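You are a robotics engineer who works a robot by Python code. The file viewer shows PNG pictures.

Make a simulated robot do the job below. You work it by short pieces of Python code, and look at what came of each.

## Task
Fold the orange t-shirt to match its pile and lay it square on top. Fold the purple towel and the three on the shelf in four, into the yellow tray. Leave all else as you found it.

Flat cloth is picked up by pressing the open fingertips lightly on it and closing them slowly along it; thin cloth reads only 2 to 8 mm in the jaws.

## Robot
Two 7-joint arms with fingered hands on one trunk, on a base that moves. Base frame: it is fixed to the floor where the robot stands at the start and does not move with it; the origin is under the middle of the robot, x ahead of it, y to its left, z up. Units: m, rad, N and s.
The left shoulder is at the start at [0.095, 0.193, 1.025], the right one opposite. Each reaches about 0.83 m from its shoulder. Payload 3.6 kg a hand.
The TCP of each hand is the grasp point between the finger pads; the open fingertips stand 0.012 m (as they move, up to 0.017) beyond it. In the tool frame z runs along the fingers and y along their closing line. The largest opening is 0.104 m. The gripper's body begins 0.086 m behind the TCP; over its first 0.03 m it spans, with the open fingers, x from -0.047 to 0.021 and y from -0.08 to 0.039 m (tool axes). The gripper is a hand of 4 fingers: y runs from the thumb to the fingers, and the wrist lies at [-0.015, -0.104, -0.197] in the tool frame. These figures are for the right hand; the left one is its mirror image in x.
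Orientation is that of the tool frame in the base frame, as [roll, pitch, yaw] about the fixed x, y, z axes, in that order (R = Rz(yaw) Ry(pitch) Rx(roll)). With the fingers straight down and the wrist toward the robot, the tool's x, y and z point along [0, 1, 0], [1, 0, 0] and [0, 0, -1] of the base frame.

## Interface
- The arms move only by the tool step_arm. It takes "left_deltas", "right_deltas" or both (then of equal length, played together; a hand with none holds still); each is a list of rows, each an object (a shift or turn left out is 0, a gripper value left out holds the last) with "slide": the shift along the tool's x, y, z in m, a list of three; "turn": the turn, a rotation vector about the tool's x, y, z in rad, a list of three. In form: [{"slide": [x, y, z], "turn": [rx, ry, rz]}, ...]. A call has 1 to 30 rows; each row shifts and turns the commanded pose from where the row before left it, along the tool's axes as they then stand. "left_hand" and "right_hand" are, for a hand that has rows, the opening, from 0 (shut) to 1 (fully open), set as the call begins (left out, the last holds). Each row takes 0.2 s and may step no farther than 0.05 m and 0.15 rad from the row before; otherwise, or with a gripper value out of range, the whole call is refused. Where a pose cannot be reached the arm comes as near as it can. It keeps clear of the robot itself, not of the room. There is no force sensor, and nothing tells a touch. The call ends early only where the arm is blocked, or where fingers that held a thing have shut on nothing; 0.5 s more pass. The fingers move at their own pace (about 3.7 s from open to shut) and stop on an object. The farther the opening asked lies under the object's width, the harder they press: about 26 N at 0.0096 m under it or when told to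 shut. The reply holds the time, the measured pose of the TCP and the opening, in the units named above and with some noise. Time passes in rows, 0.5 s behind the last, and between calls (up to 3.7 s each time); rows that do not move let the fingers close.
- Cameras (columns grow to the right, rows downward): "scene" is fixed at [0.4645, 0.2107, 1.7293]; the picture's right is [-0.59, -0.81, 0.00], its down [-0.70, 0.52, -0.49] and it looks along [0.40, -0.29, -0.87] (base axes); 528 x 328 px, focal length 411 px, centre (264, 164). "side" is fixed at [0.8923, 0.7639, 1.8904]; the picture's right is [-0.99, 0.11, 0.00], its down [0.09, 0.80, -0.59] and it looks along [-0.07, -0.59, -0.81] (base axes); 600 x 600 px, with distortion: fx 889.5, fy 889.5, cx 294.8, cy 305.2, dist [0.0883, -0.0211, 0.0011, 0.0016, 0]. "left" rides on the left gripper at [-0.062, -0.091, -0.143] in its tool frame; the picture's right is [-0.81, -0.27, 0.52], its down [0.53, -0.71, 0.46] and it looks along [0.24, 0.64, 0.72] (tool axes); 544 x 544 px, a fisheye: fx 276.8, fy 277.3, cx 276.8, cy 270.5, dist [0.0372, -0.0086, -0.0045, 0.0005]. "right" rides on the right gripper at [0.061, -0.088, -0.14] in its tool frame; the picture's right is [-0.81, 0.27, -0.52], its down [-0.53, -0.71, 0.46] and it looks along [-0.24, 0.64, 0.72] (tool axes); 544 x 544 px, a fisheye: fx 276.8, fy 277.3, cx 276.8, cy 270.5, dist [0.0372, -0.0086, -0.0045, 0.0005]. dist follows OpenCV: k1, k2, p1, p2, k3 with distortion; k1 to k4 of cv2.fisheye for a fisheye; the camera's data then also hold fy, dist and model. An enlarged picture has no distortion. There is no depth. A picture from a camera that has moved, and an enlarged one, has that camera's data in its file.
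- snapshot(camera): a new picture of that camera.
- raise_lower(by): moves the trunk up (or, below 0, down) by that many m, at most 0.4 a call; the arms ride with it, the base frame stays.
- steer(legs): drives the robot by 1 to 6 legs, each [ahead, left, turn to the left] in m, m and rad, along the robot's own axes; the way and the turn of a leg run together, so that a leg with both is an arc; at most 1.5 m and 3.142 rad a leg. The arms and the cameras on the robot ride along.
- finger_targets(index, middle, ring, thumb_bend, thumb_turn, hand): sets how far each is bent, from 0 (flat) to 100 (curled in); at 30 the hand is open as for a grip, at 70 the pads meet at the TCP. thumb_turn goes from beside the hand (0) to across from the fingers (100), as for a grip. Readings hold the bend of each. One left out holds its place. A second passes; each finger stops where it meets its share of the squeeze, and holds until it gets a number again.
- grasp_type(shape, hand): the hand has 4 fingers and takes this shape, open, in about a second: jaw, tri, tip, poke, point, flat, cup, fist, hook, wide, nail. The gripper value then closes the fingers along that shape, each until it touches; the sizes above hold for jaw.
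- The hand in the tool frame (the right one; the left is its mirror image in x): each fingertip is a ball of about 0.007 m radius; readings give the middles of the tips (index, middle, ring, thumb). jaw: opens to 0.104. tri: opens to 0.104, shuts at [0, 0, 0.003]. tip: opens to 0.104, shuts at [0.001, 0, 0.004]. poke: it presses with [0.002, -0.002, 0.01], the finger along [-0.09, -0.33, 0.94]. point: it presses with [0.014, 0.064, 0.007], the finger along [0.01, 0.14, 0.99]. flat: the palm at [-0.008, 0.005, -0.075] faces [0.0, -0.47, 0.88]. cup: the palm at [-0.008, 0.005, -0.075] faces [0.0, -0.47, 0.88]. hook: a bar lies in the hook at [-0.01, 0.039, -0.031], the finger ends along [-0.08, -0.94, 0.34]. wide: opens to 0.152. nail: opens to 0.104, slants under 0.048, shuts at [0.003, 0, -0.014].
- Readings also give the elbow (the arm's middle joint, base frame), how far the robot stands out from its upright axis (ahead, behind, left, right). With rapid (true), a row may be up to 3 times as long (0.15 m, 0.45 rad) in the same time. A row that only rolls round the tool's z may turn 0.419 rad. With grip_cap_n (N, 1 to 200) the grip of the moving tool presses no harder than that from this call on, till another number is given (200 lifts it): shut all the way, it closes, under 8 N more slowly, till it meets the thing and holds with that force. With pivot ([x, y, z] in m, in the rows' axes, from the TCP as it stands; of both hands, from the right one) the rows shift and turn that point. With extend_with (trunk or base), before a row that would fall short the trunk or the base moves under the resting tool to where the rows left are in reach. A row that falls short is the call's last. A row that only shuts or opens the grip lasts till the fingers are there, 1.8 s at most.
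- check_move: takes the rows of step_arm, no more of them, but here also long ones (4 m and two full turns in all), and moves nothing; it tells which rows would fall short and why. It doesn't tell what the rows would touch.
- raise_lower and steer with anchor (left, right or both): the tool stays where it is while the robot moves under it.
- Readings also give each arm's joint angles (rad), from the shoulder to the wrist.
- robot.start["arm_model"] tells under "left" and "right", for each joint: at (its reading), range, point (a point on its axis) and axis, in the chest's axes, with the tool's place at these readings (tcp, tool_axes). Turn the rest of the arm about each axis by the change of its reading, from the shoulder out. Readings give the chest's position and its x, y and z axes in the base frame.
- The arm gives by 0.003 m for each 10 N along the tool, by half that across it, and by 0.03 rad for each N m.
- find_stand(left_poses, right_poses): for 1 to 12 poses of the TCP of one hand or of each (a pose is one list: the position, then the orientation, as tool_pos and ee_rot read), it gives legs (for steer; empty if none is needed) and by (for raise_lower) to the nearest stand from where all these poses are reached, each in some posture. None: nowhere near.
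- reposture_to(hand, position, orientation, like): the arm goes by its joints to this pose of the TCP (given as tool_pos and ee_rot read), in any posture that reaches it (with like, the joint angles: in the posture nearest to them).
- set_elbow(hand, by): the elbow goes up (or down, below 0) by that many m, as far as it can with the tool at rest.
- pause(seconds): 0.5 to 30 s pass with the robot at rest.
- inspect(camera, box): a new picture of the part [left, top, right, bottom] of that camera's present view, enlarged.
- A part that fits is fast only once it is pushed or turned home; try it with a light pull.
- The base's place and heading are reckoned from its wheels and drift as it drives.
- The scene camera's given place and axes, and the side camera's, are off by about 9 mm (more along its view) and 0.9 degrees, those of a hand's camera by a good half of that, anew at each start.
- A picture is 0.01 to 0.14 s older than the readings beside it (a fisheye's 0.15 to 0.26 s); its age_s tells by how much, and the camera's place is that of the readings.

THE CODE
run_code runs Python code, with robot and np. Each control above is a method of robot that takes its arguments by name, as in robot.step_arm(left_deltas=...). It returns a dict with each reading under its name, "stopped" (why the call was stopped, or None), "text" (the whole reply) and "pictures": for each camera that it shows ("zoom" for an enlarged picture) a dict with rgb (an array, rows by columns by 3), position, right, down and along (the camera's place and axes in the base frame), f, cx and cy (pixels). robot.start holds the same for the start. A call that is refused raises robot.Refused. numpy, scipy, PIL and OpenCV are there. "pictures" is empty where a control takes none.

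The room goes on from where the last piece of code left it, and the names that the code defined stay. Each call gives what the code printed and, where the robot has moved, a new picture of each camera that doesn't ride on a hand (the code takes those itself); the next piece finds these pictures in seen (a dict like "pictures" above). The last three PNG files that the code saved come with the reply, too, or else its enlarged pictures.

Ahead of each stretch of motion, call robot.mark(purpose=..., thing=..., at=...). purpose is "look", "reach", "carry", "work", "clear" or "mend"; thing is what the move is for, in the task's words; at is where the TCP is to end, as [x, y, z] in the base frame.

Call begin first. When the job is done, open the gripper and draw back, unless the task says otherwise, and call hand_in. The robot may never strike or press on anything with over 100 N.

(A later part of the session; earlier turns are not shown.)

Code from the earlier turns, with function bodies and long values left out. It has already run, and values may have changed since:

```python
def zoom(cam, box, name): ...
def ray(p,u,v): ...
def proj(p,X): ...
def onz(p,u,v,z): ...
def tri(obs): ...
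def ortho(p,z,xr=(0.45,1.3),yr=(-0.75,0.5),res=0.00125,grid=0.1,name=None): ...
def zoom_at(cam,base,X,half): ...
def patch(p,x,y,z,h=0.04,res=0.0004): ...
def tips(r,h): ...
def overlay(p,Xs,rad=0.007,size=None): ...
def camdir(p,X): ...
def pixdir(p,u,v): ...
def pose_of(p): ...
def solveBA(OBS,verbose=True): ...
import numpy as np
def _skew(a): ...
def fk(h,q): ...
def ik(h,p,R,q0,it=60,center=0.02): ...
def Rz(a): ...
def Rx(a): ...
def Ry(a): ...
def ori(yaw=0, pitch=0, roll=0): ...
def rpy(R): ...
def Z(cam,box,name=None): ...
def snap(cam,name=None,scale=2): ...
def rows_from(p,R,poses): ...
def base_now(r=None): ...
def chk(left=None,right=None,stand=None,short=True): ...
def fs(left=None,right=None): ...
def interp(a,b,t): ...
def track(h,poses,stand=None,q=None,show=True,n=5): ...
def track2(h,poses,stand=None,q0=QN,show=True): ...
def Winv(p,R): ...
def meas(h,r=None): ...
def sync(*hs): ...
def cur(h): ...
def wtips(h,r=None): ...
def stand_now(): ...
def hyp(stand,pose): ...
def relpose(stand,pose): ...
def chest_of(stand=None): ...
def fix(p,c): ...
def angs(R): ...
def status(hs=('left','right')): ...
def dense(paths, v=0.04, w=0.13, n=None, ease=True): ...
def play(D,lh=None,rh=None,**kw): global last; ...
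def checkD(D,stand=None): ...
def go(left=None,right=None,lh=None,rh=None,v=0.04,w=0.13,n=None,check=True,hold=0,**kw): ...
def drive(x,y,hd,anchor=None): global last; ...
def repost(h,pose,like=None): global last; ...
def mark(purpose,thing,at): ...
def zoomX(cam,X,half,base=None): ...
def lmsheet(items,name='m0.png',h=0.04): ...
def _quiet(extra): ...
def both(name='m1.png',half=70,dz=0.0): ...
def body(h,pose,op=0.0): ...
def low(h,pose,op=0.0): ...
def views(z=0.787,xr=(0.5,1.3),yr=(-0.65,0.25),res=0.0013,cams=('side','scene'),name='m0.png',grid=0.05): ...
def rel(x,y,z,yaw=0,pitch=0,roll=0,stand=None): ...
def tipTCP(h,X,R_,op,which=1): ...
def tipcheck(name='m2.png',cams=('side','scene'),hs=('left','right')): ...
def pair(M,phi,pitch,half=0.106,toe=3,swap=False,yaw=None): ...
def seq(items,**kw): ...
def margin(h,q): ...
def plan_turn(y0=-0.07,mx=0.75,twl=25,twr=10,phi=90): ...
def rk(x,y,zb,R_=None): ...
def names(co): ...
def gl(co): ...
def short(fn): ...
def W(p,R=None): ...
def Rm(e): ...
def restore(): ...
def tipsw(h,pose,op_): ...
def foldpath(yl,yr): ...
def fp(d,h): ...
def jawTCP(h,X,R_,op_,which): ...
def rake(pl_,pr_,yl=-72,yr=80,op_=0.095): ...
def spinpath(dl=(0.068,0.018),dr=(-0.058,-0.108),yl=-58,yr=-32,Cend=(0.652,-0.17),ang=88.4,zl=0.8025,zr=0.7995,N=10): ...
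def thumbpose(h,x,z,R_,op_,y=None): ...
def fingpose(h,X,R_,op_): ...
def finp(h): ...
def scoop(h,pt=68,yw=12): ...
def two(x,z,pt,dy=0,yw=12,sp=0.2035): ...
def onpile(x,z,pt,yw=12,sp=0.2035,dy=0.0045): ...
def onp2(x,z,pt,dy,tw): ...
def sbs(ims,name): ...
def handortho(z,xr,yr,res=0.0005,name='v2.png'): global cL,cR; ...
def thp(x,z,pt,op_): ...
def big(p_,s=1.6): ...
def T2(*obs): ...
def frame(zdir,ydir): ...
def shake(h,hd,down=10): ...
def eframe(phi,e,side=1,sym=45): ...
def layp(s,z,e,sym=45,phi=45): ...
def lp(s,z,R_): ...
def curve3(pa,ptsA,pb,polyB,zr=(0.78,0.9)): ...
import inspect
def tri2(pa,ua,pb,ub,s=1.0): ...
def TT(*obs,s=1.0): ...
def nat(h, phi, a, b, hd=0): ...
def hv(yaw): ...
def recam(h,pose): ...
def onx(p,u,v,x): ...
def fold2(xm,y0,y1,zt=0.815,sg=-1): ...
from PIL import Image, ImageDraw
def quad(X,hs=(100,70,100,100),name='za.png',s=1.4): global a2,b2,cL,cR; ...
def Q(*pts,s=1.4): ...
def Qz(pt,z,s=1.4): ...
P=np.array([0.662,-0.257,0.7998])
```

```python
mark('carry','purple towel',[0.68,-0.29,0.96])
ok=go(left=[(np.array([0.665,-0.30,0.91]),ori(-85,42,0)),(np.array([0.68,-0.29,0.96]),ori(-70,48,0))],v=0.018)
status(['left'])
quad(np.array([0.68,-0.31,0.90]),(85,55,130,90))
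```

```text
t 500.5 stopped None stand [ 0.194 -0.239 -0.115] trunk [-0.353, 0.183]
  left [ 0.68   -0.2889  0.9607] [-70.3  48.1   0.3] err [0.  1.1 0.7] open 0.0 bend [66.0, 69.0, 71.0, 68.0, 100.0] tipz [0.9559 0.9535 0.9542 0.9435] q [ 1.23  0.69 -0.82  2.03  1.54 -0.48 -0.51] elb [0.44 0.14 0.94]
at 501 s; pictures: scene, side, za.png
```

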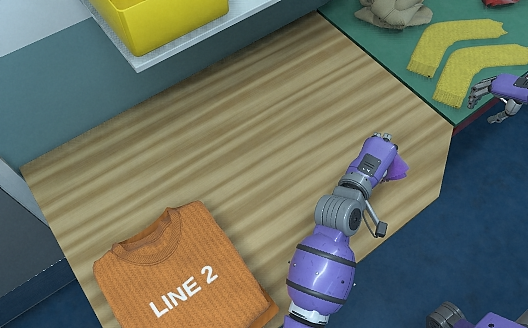

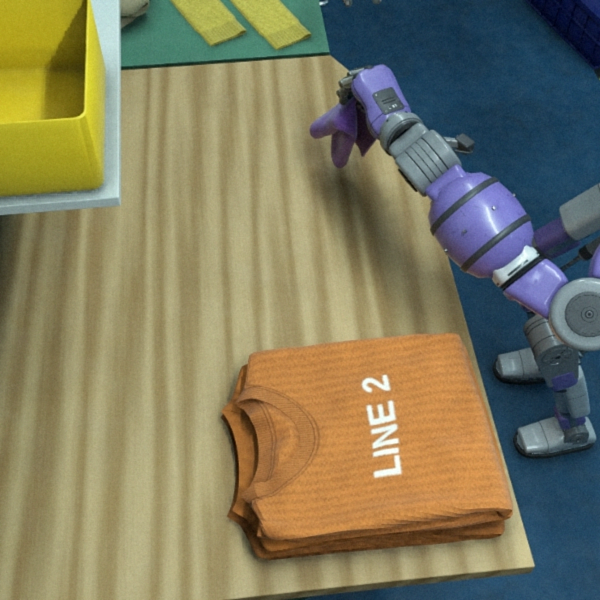

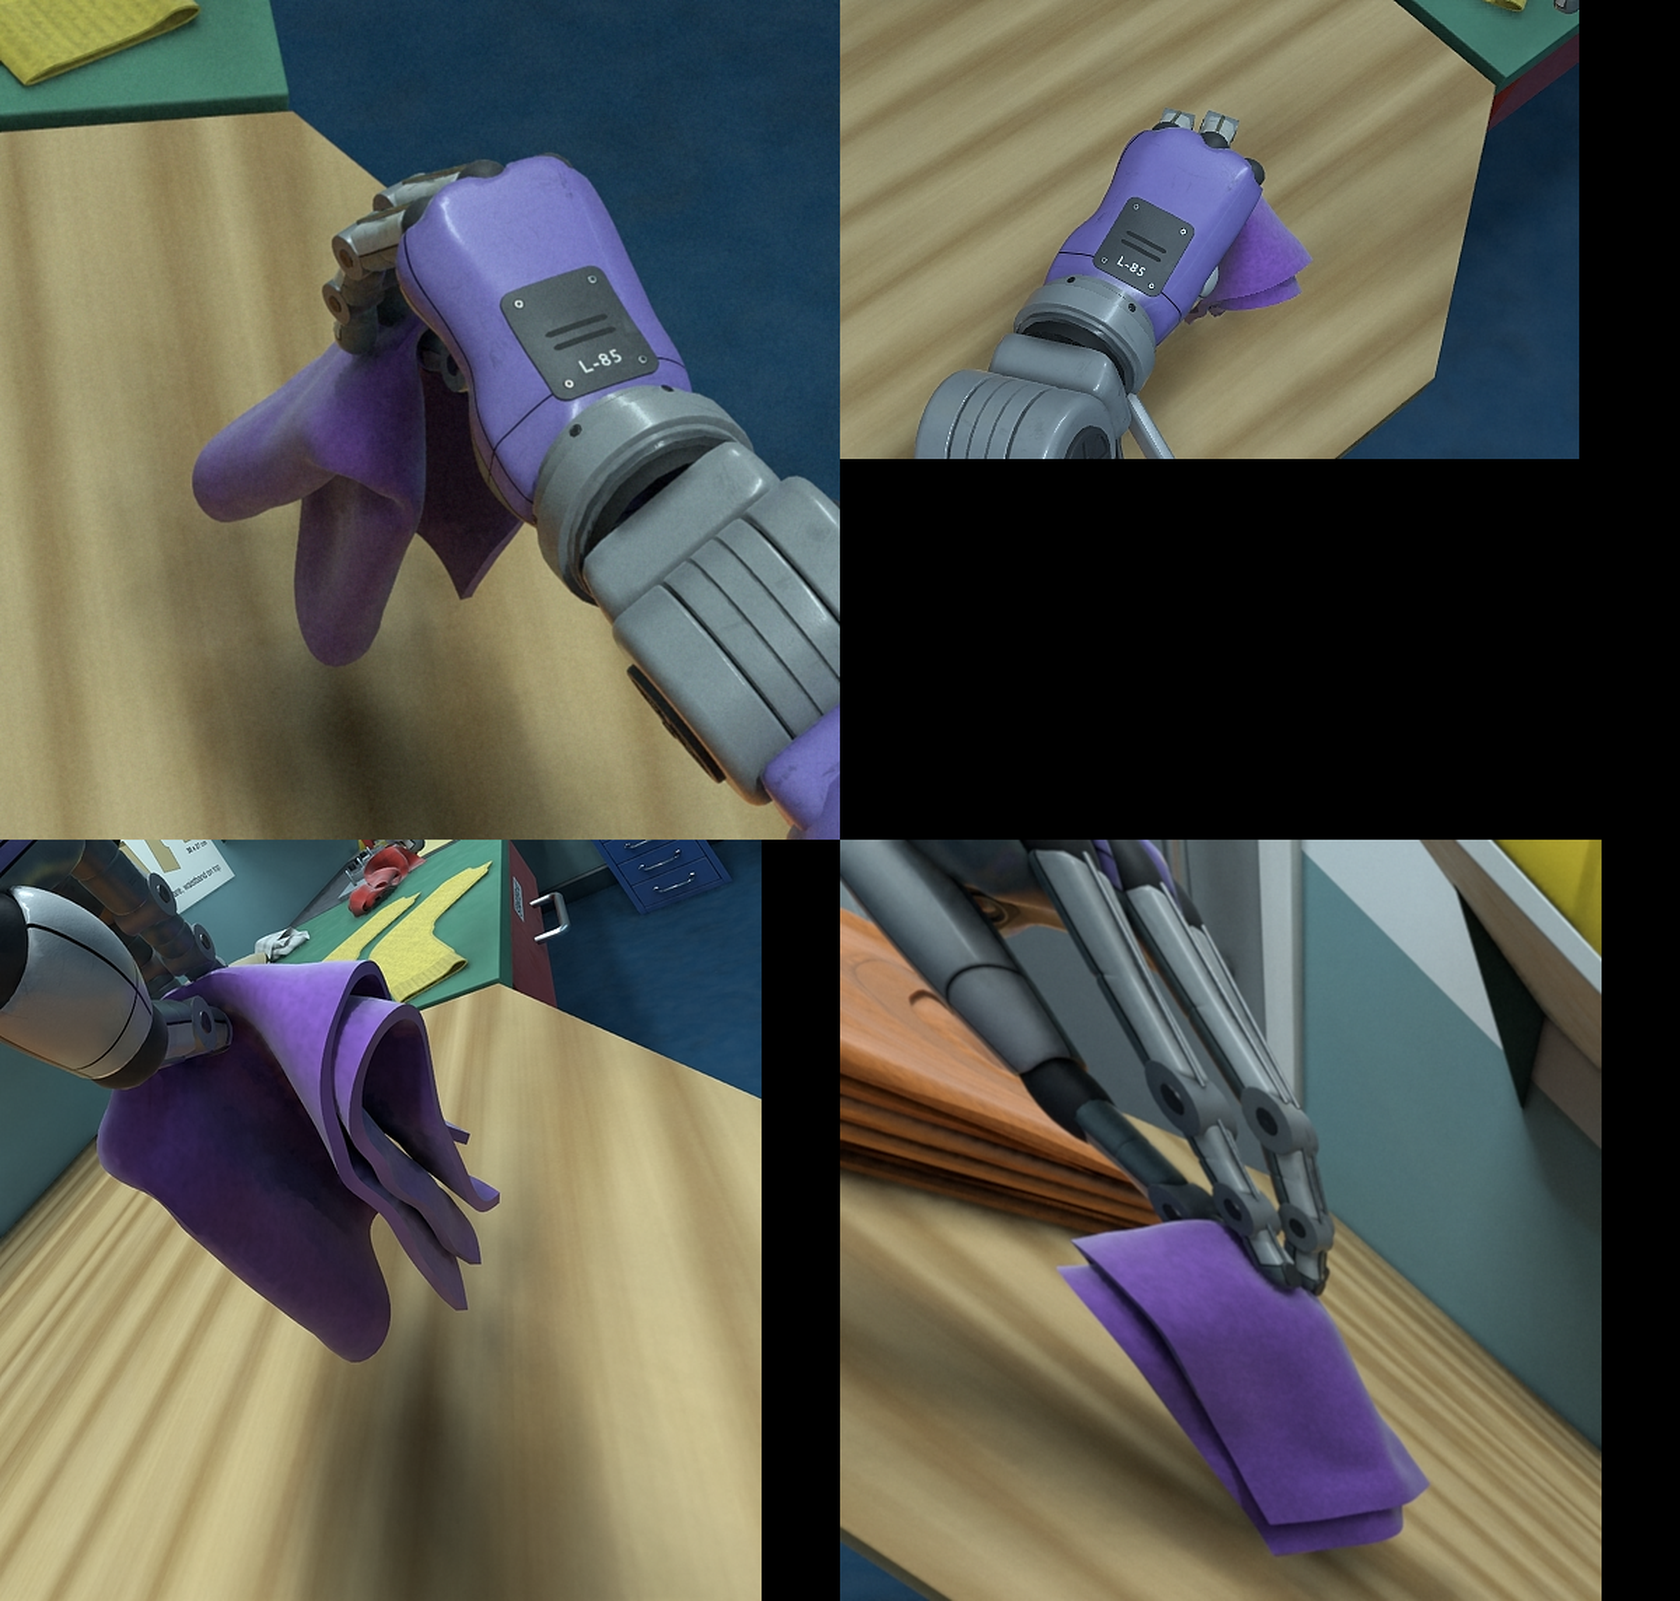

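```python
P0,R0=meas('left'); h_=hv(-70); l_=hv(20)
for nm,pts in [('under far',[(338,662),(355,1358)]),('top far',[(205,510),(1425,1490)]),('under near',[(467,597),(463,1307)]),('top near in',[(497,1195),(1275,1553)]),('top near out',[(467,1137),(1268,1522)]),('spine near',[(1310,260),(1072,1240),(365,963)])]:
    X=Q(*pts); d=X-P0; print(nm,'ahead %.3f left %.3f up %.3f'%(d@h_,d@l_,d[2]))
```

```text
(array([ 0.7074, -0.2814,  0.8175]), array([1.7, 1.7]))
under far ahead 0.002 left 0.028 up -0.143
(array([ 0.7507, -0.3261,  0.8535]), array([2.8, 2.8]))
top far ahead 0.059 left 0.054 up -0.107
(array([ 0.6618, -0.2943,  0.8278]), array([3.8, 3.8]))
under near ahead -0.001 left -0.019 up -0.133
(array([ 0.6466, -0.3298,  0.8307]), array([0.5, 0.5]))
top near in ahead 0.027 left -0.045 up -0.130
(array([ 0.6438, -0.3309,  0.8557]), array([0.9, 0.9]))
top near out ahead 0.027 left -0.048 up -0.105
(array([ 0.6209, -0.2985,  0.9508]), array([7.2, 5.2, 6.8]))
spine near ahead -0.011 left -0.059 up -0.010
at 501 s; pictures: none, as the robot has not moved
```

```python
mark('carry','purple towel',[0.68,-0.29,1.14])
last=robot.raise_lower(by=0.18); sync('left'); sync('right')
status()
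print([l for l in last['text'].split('\n') if l.startswith(('chest','stands','trunk','robot'))])
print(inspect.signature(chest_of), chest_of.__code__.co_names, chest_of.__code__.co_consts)
cR=snap('right','r.png'); cL=snap('left','l.png')
```

```text
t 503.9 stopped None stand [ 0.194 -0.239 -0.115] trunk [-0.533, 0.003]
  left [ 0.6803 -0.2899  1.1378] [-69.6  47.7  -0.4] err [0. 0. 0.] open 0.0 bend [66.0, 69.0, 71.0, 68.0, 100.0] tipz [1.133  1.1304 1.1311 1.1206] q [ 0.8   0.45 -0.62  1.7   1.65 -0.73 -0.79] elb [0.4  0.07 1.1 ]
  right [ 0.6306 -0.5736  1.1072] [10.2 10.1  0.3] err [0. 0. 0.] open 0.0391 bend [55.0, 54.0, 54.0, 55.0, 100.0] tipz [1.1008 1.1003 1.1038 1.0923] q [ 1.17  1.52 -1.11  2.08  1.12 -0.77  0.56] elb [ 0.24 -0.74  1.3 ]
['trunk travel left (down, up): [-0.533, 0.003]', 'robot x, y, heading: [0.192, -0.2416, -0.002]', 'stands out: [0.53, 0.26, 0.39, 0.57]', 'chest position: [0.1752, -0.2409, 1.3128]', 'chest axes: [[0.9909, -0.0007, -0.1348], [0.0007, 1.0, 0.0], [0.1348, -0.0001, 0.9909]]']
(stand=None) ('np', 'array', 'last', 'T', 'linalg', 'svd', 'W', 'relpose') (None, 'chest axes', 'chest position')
at 505 s; pictures: scene, side, r.png, l.png
```

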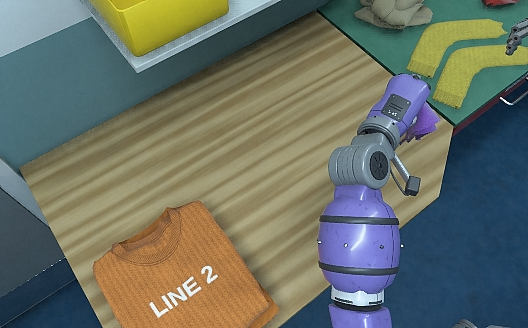

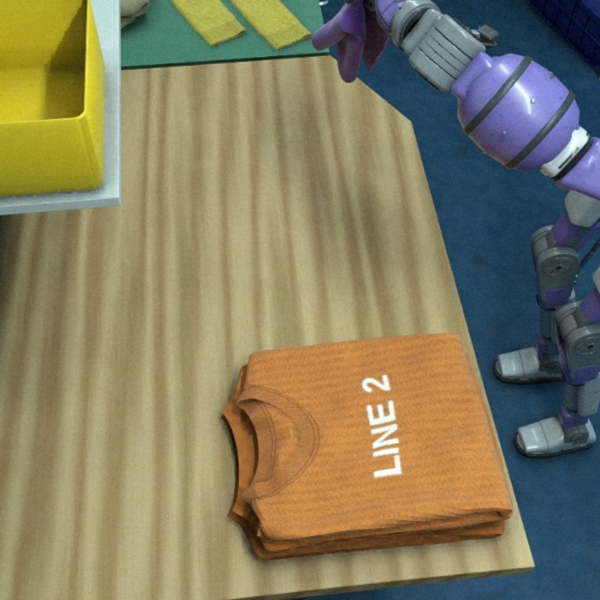

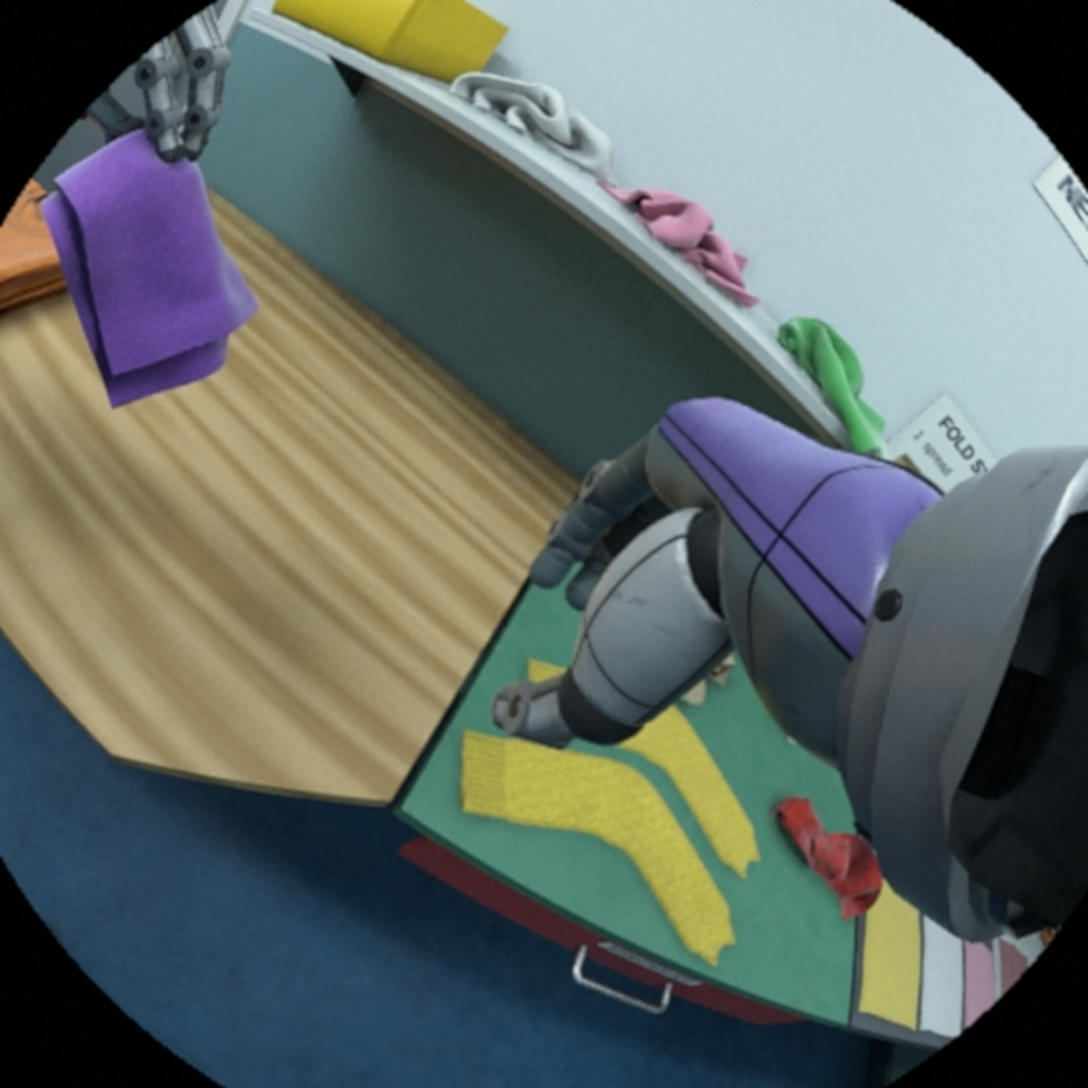

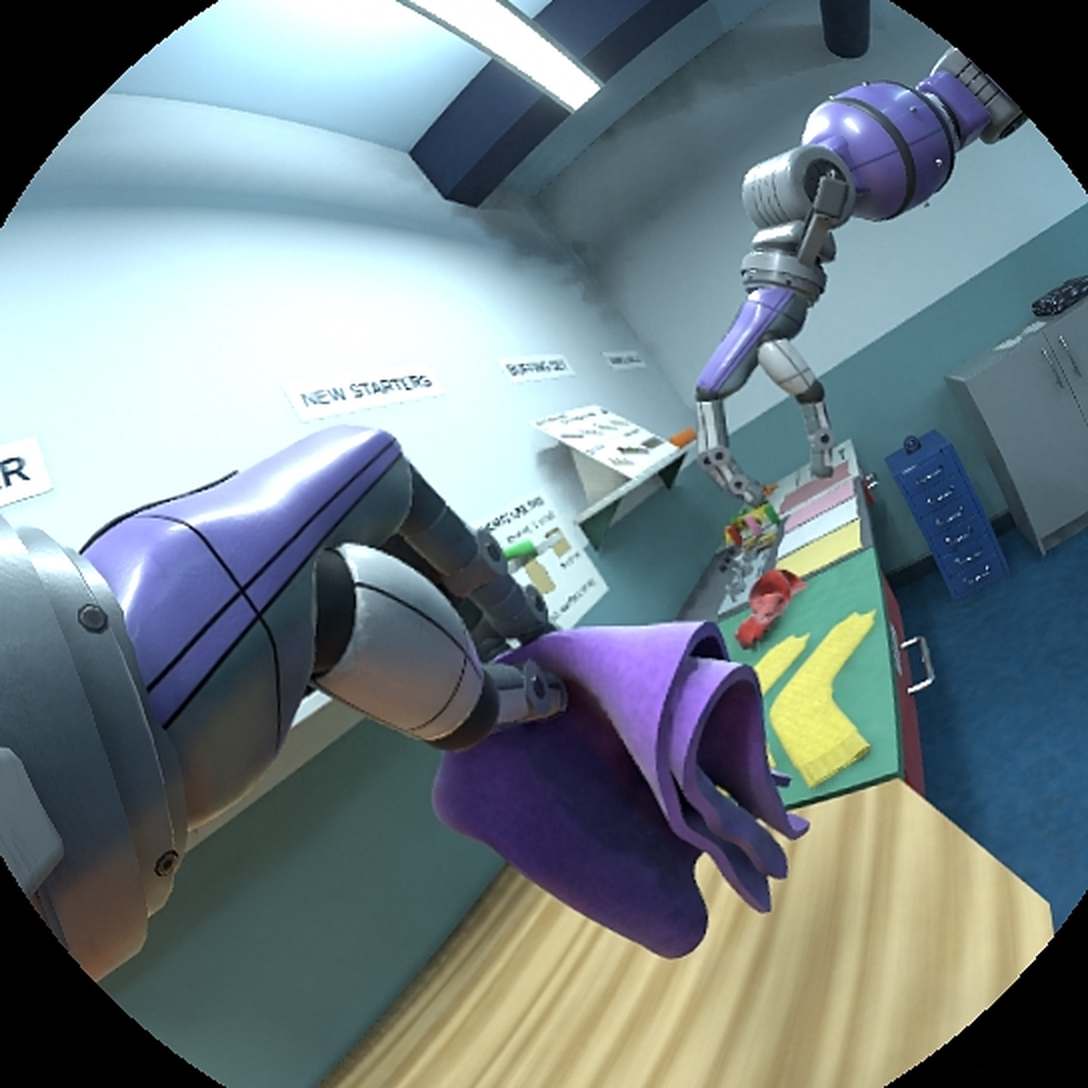

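```python
sd=snap('side')
def ony(p,u,v,y):
    o,d=ray(p,u,v); return np.round(o+d*(y-o[1])/d[1],3)
print('toe L',onz(sd,516,437,0.03),'toe R',onz(sd,494,367,0.03))
z1=robot.inspect(camera='side',box=[420,130,600,470])['pictures']['zoom']
Image.fromarray(z1['rgb']).resize((z1['rgb'].shape[1]*2,z1['rgb'].shape[0]*2),Image.LANCZOS).save('za.png'); print(z1['rgb'].shape)
yL=onz(sd,516,437,0.03)[1]; yR=onz(sd,494,367,0.03)[1]
print('knee R',ony(sd,534,245,yR),'thigh R',ony(sd,567,205,yR),'knee L',ony(sd,560,325,yL))
print(robot.find_stand(left_poses=[]) if False else '')
```

```text
toe L [ 0.2804558  -0.14943719  0.03      ] toe R [ 0.28533022 -0.3410189   0.03      ]
(600, 600, 3)
knee R [ 0.29  -0.341  0.495] thigh R [ 0.252 -0.341  0.61 ] knee L [ 0.289 -0.149  0.487]
at 505 s; pictures: za.png
```

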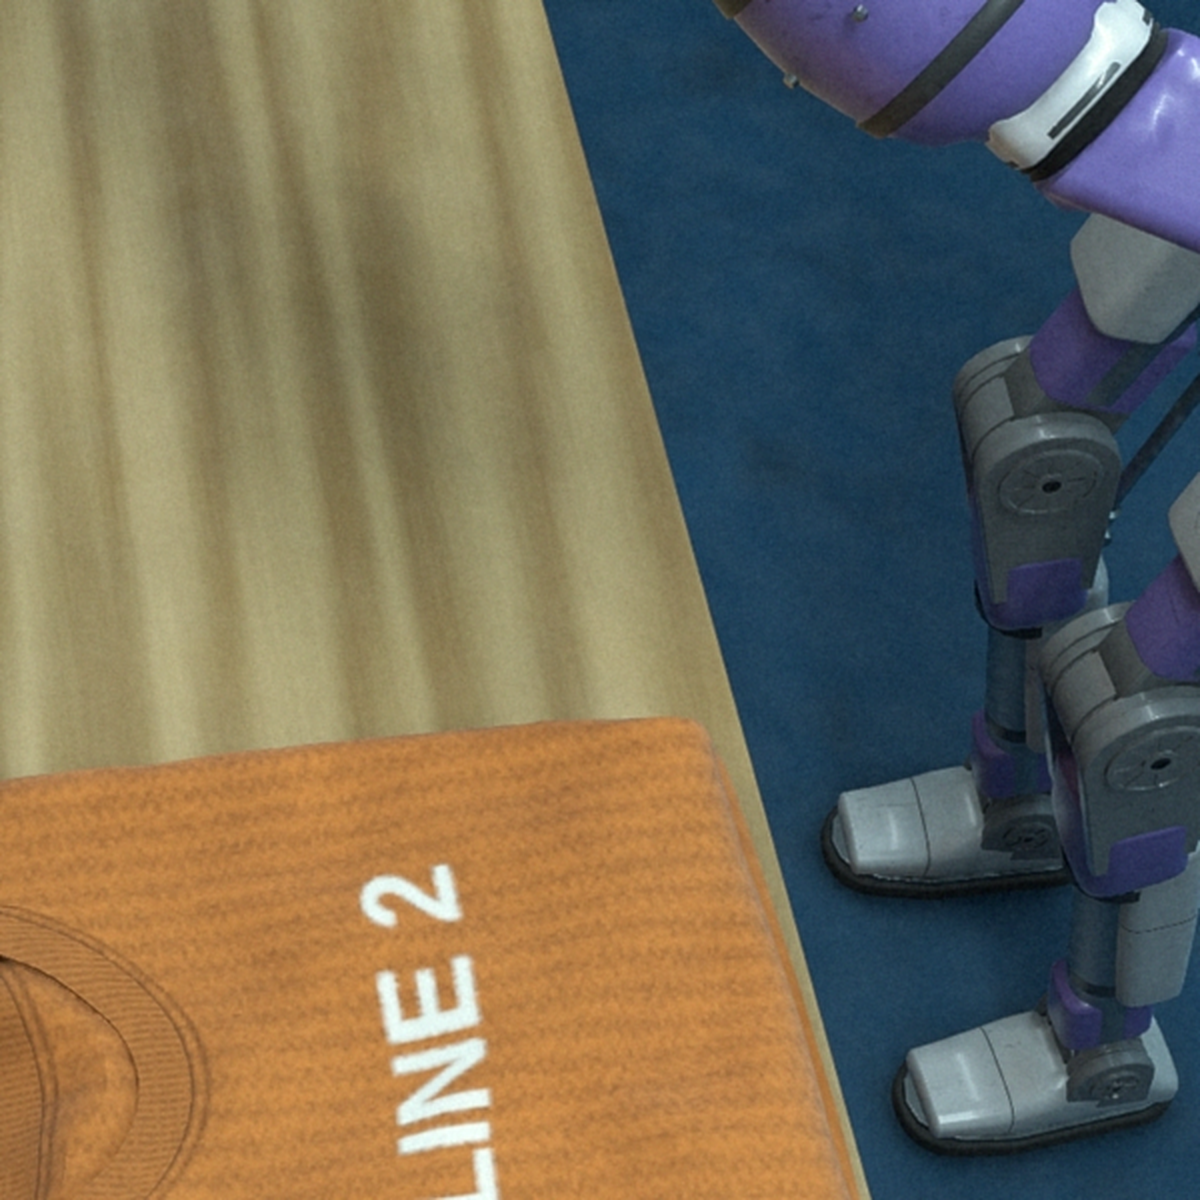

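```python
yt=-0.031
st=(0.503,-0.225,0)
dv=np.array([st[0]-0.194,st[1]+0.239,0])
LAY=[(0.95,1.345,0),(1.01,1.34,-8),(1.055,1.315,-15),(1.085,1.275,-15),(1.105,1.235,-13),(1.13,1.208,-10),(1.17,1.198,-5),(1.185,1.215,0)]
LP=[(np.array([x,yt,z]),ori(0,p,0)) for x,z,p in LAY]
track2('left',LP,st)
Lpre=[(np.array([0.68,-0.20,1.25]),ori(-38,25,0)),(LP[0][0]-dv,LP[0][1])]
Rpre=[(np.array([0.64,-0.46,1.24]),ori(10,12,0)),(np.array([0.95,-0.33,1.335])-dv,ori(10,15,0))]
print(chk(Lpre,Rpre))
print(chk(LP,None,stand=st))
```

```text
left [ 0.95 -0.03  1.34] err 0.000 [ 2.07  0.89 -1.27  1.83  1.42 -1.7   0.91] elbow [0.71 0.19 1.4 ] wrist [ 0.85 -0.02  1.54]
left [ 1.01 -0.03  1.34] err 0.000 [ 2.06  0.7  -1.33  1.43  1.44 -1.7   0.71] elbow [0.74 0.15 1.41] wrist [ 0.93 -0.02  1.55]
left [ 1.06 -0.03  1.32] err 0.000 [ 2.02  0.53 -1.35  1.06  1.42 -1.7   0.52] elbow [0.77 0.1  1.4 ] wrist [ 1.01 -0.02  1.53]
left [ 1.08 -0.03  1.27] err 0.000 [ 1.92  0.47 -1.31  0.95  1.34 -1.63  0.45] elbow [0.79 0.08 1.38] wrist [ 1.04 -0.02  1.49]
left [ 1.1  -0.03  1.24] err 0.000 [ 1.83  0.47 -1.27  0.95  1.26 -1.55  0.45] elbow [0.79 0.08 1.35] wrist [ 1.05 -0.02  1.45]
left [ 1.13 -0.03  1.21] err 0.000 [ 1.76  0.43 -1.22  0.89  1.18 -1.46  0.42] elbow [0.8  0.07 1.34] wrist [ 1.06 -0.02  1.42]
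left [ 1.17 -0.03  1.2 ] err 0.000 [ 1.73  0.33 -1.15  0.68  1.07 -1.33  0.31] elbow [0.81 0.04 1.33] wrist [ 1.08 -0.02  1.4 ]
left [ 1.18 -0.03  1.22] err 0.000 [ 1.72  0.32 -1.07  0.7   0.99 -1.28  0.31] elbow [0.81 0.04 1.33] wrist [ 1.08 -0.02  1.41]
every row is in reach
every row is in reach
at 505 s; pictures: scene, side
```

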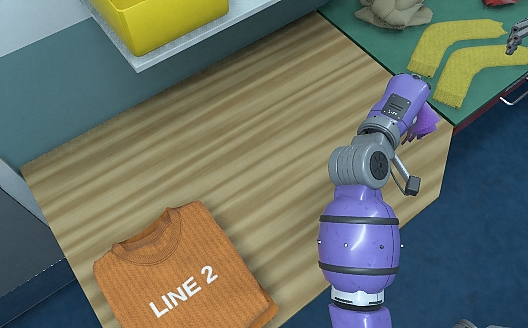

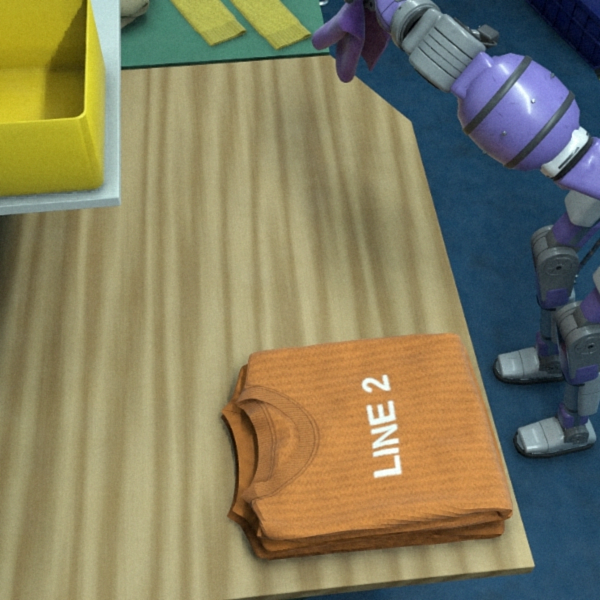

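```python
mark('carry','purple towel',[0.95,yt,1.345])
ok=go(left=Lpre,right=Rpre,v=0.035)
if ok: drive(0.42,-0.228,0)
status()
cR=snap('right','r.png'); cL=snap('left','l.png'); sd=snap('side','s1.png')
```

```text
t 511.3 stopped None stand [ 0.417 -0.227  0.057] trunk [-0.532, 0.004]
  left [ 0.8612 -0.0318  1.3472] [ 0.2  0.5 -0.2] err [0. 0. 0.] open 0.0 bend [71.0, 70.0, 71.0, 68.0, 100.0] tipz [1.3358 1.3342 1.3385 1.3363] q [ 1.82  0.81 -0.91  1.84  1.27 -1.9   0.87] elb [0.65 0.18 1.36]
  right [ 0.8638 -0.3305  1.3369] [10.  15.  -0.3] err [0. 0. 0.] open 0.0391 bend [55.0, 54.0, 54.0, 55.0, 100.0] tipz [1.3328 1.3324 1.3361 1.3197] q [ 1.76  0.72 -0.95  2.08  1.09 -1.72  0.98] elb [ 0.67 -0.61  1.34]
at 513 s; pictures: scene, side, r.png, l.png, s1.png
```

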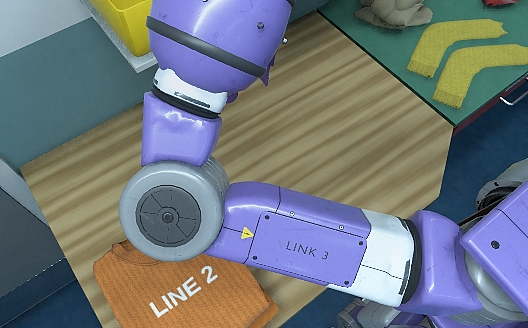

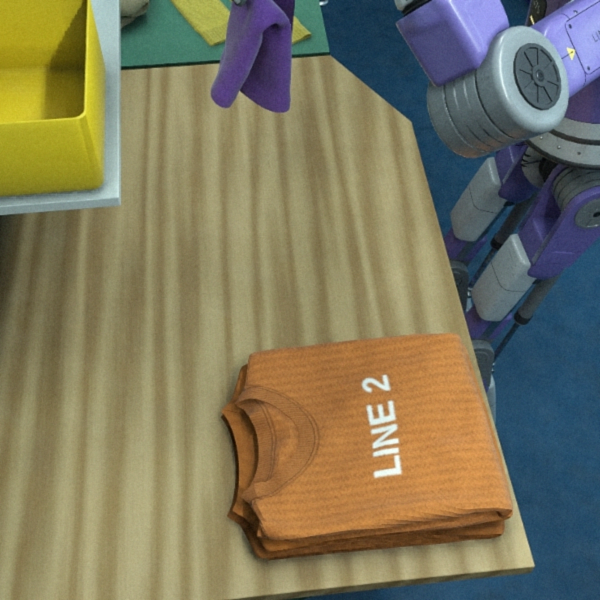

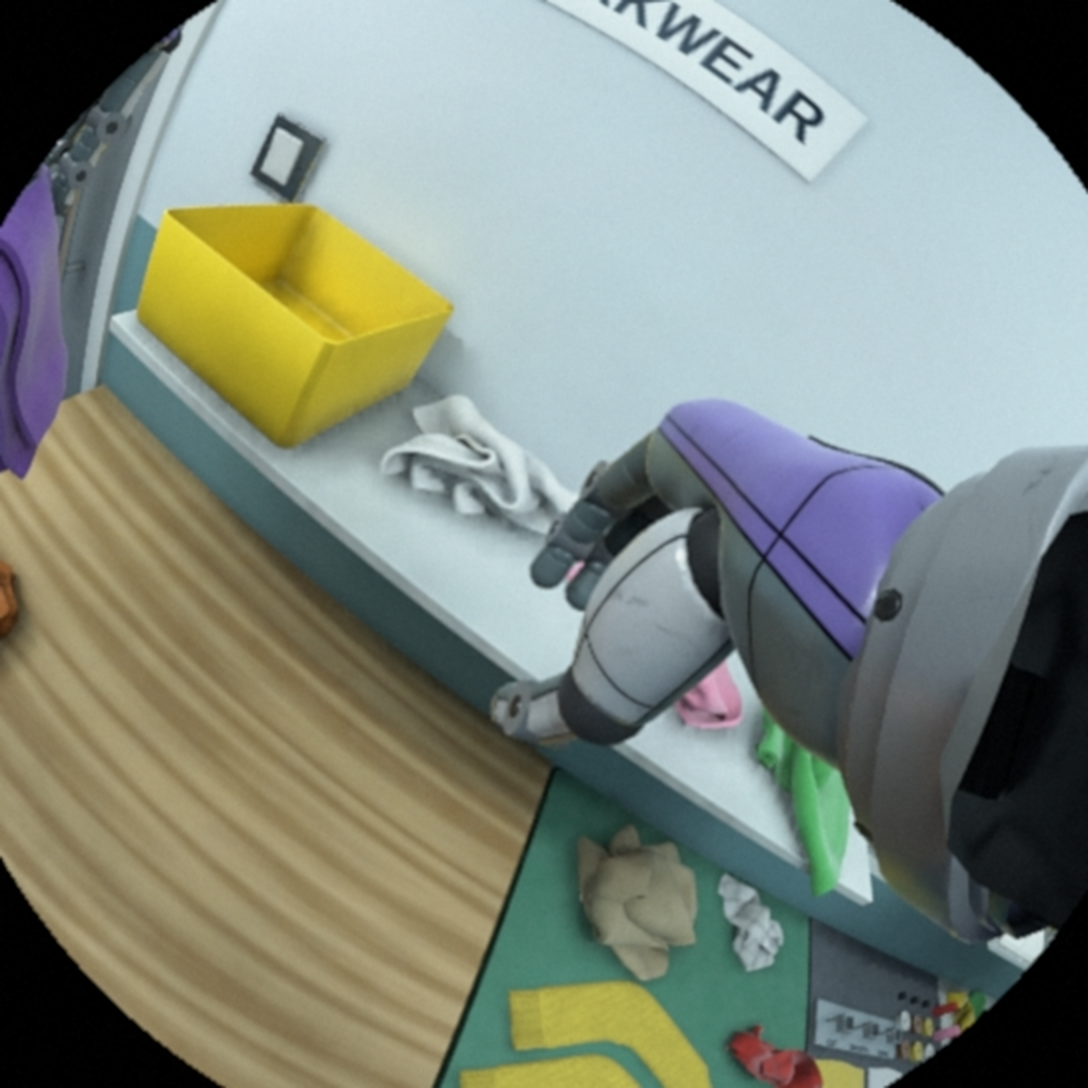

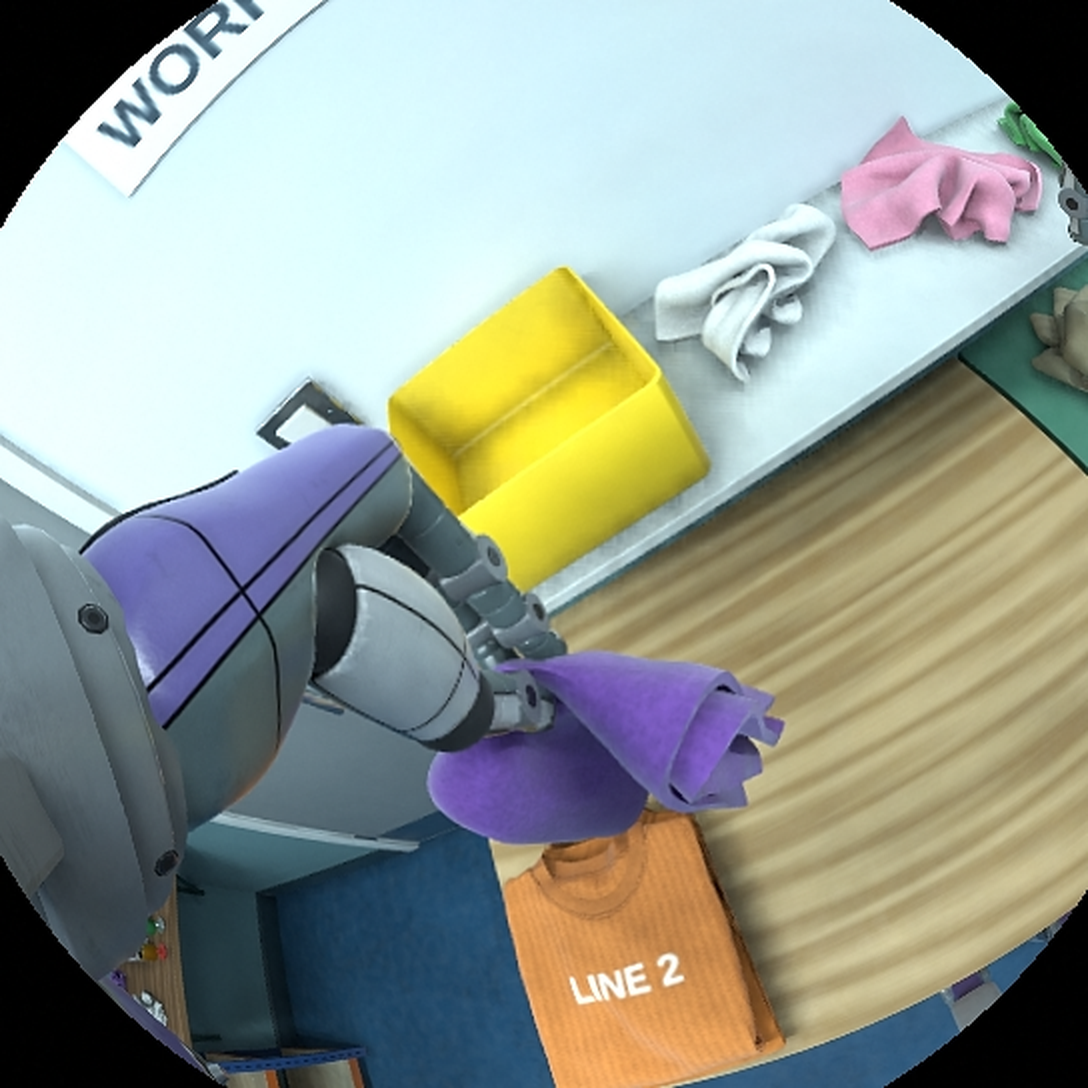

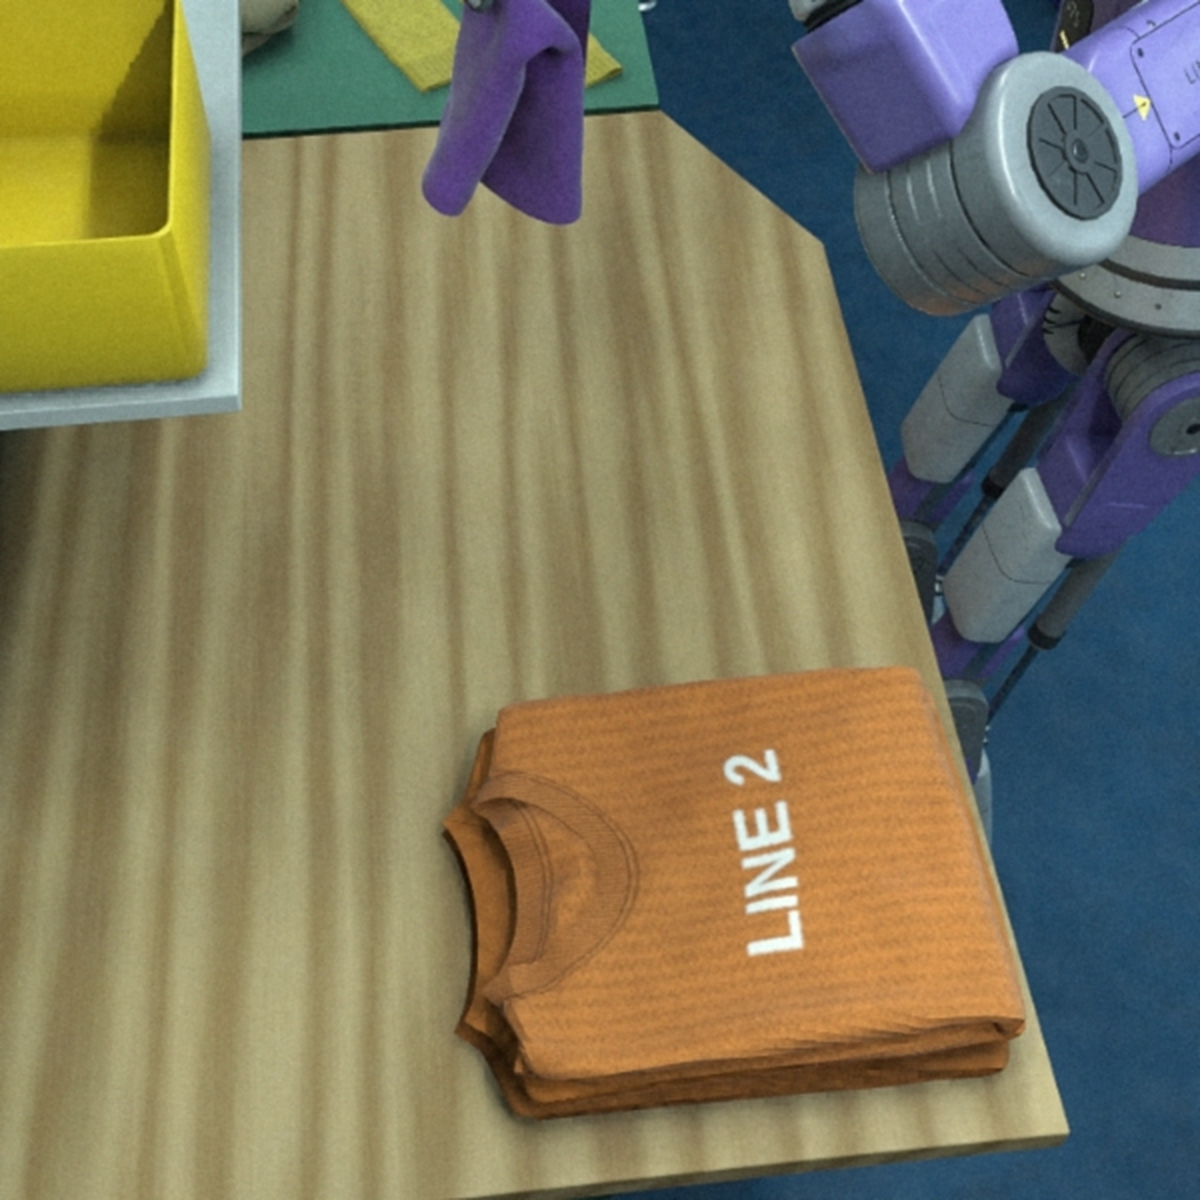

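```python
hL,hR=cL,cR
print('FR',TT((hL,(659,372)),(hR,(329,344)),s=2))
print('BR',TT((hL,(565,266)),(hR,(453,307)),s=2))
print('BL',TT((hL,(389,402)),(hR,(313,204)),s=2))
print('FL',TT((sd,(168,232)),(hR,(167,210)),s=2))
print('FR bottom',TT((hL,(709,470)),(hR,(288,446)),s=2))
for uv in [(975,530),(1028,470),(1040,465),(1105,360),(1062,285)]: print(uv,ony(sd,uv[0]/2,uv[1]/2,-0.135))
gL=zoomX('left',np.array([1.17,-0.26,1.19]),55); gR=zoomX('right',np.array([1.17,-0.26,1.19]),60)
sbs([big(gL,1.6),big(gR,1.6)],'za.png')
pL=zoomX('left',np.array([1.17,-0.52,1.19]),60)
tL=zoomX('left',np.array([1.13,-0.03,1.23]),95)
sbs([big(pL,1.6),big(tL,1.6)],'zb.png')
```

```text
FR (array([ 1.0286, -0.1304,  1.2766]), array([2.4, 2.4]))
BR (array([ 1.2219, -0.1301,  1.2782]), array([0.3, 0.3]))
BL (array([1.222 , 0.0706, 1.2783]), array([0.7, 0.7]))
FL (array([1.0304, 0.0701, 1.2771]), array([0.7, 0.7]))
FR bottom (array([ 1.0334, -0.1284,  1.1744]), array([1.5, 1.5]))
(975, 530) [ 0.472 -0.135  0.712]
(1028, 470) [ 0.442 -0.135  0.786]
(1040, 465) [ 0.433 -0.135  0.791]
(1105, 360) [ 0.409 -0.135  0.908]
(1062, 285) [ 0.46  -0.135  0.99 ]
at 515 s; pictures: za.png, zb.png
```

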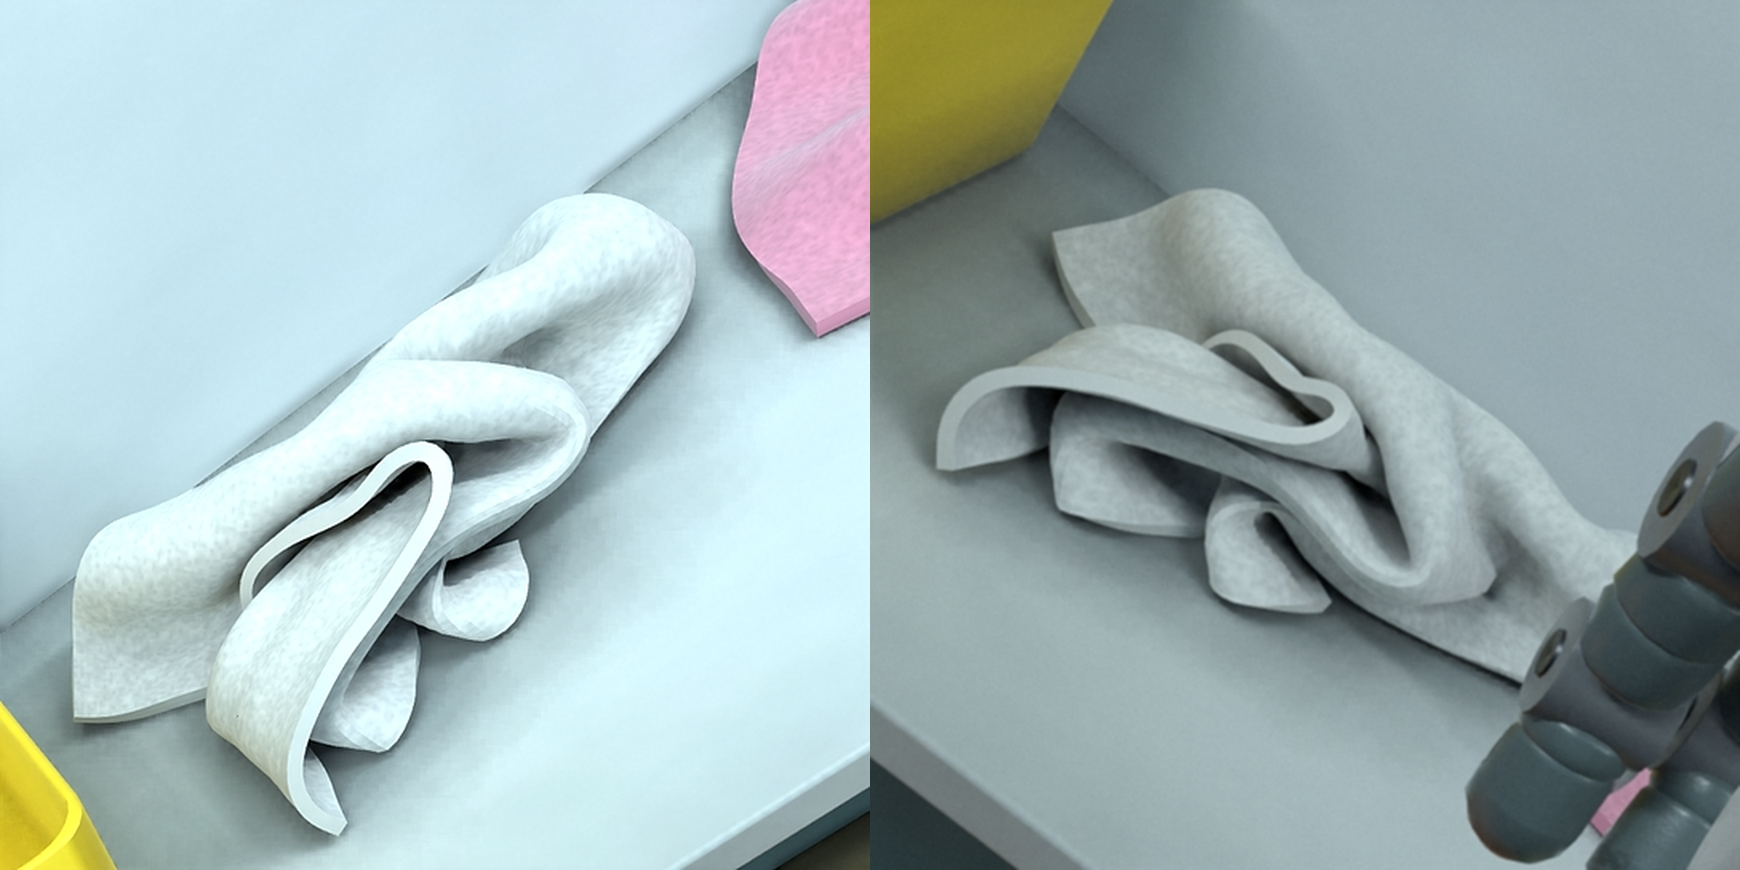

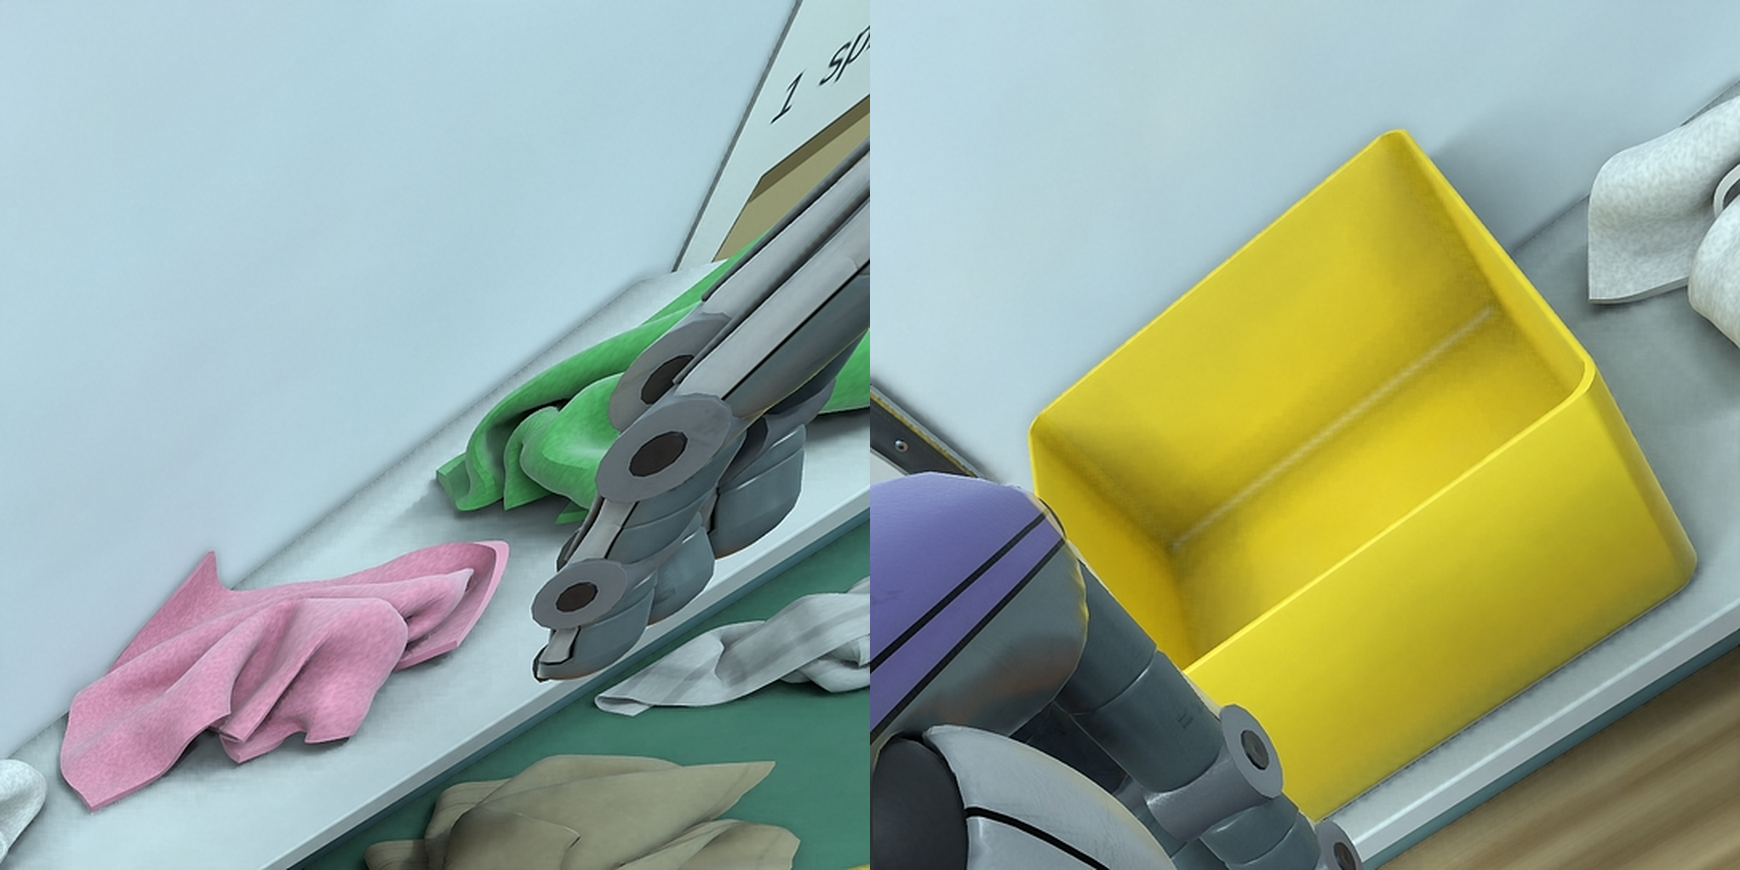

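```python
yt=-0.030
mark('carry','purple towel',[1.088,yt,1.285])
drive(0.485,-0.227,0)
status()
LAY=[(1.00,1.347,-6),(1.052,1.325,-13),(1.088,1.285,-14)]
ok=go(left=[(np.array([x,yt,z]),ori(0,p,0)) for x,z,p in LAY],v=0.02)
status(['left'])
quad(np.array([1.05,-0.03,1.27]),(130,90,140,90))
```

```text
t 516.3 stopped None stand [ 0.481 -0.23  -0.115] trunk [-0.533, 0.004]
  left [ 0.9268 -0.0319  1.3475] [ 0.2  0.5 -0.2] err [0. 0. 0.] open 0.0 bend [71.0, 70.0, 71.0, 68.0, 100.0] tipz [1.3361 1.3345 1.3388 1.3366] q [ 1.82  0.81 -0.91  1.84  1.27 -1.9   0.87] elb [0.72 0.18 1.36]
  right [ 0.9294 -0.3306  1.3372] [10.  15.1 -0.3] err [0. 0. 0.] open 0.0391 bend [55.0, 54.0, 54.0, 55.0, 100.0] tipz [1.3331 1.3328 1.3364 1.32  ] q [ 1.76  0.72 -0.95  2.08  1.09 -1.72  0.98] elb [ 0.74 -0.61  1.34]
t 519.1 stopped None stand [ 0.481 -0.23  -0.115] trunk [-0.533, 0.004]
  left [ 1.0896 -0.03    1.2847] [ -0.1 -13.8   0. ] err [ 1.6  0.  -0.3] open 0.0 bend [71.0, 70.0, 71.0, 68.0, 100.0] tipz [1.2731 1.2712 1.2758 1.2773] q [ 1.92  0.36 -1.18  0.73  1.21 -1.64  0.32] elb [0.78 0.05 1.38]
at 519 s; pictures: scene, side, za.png
```

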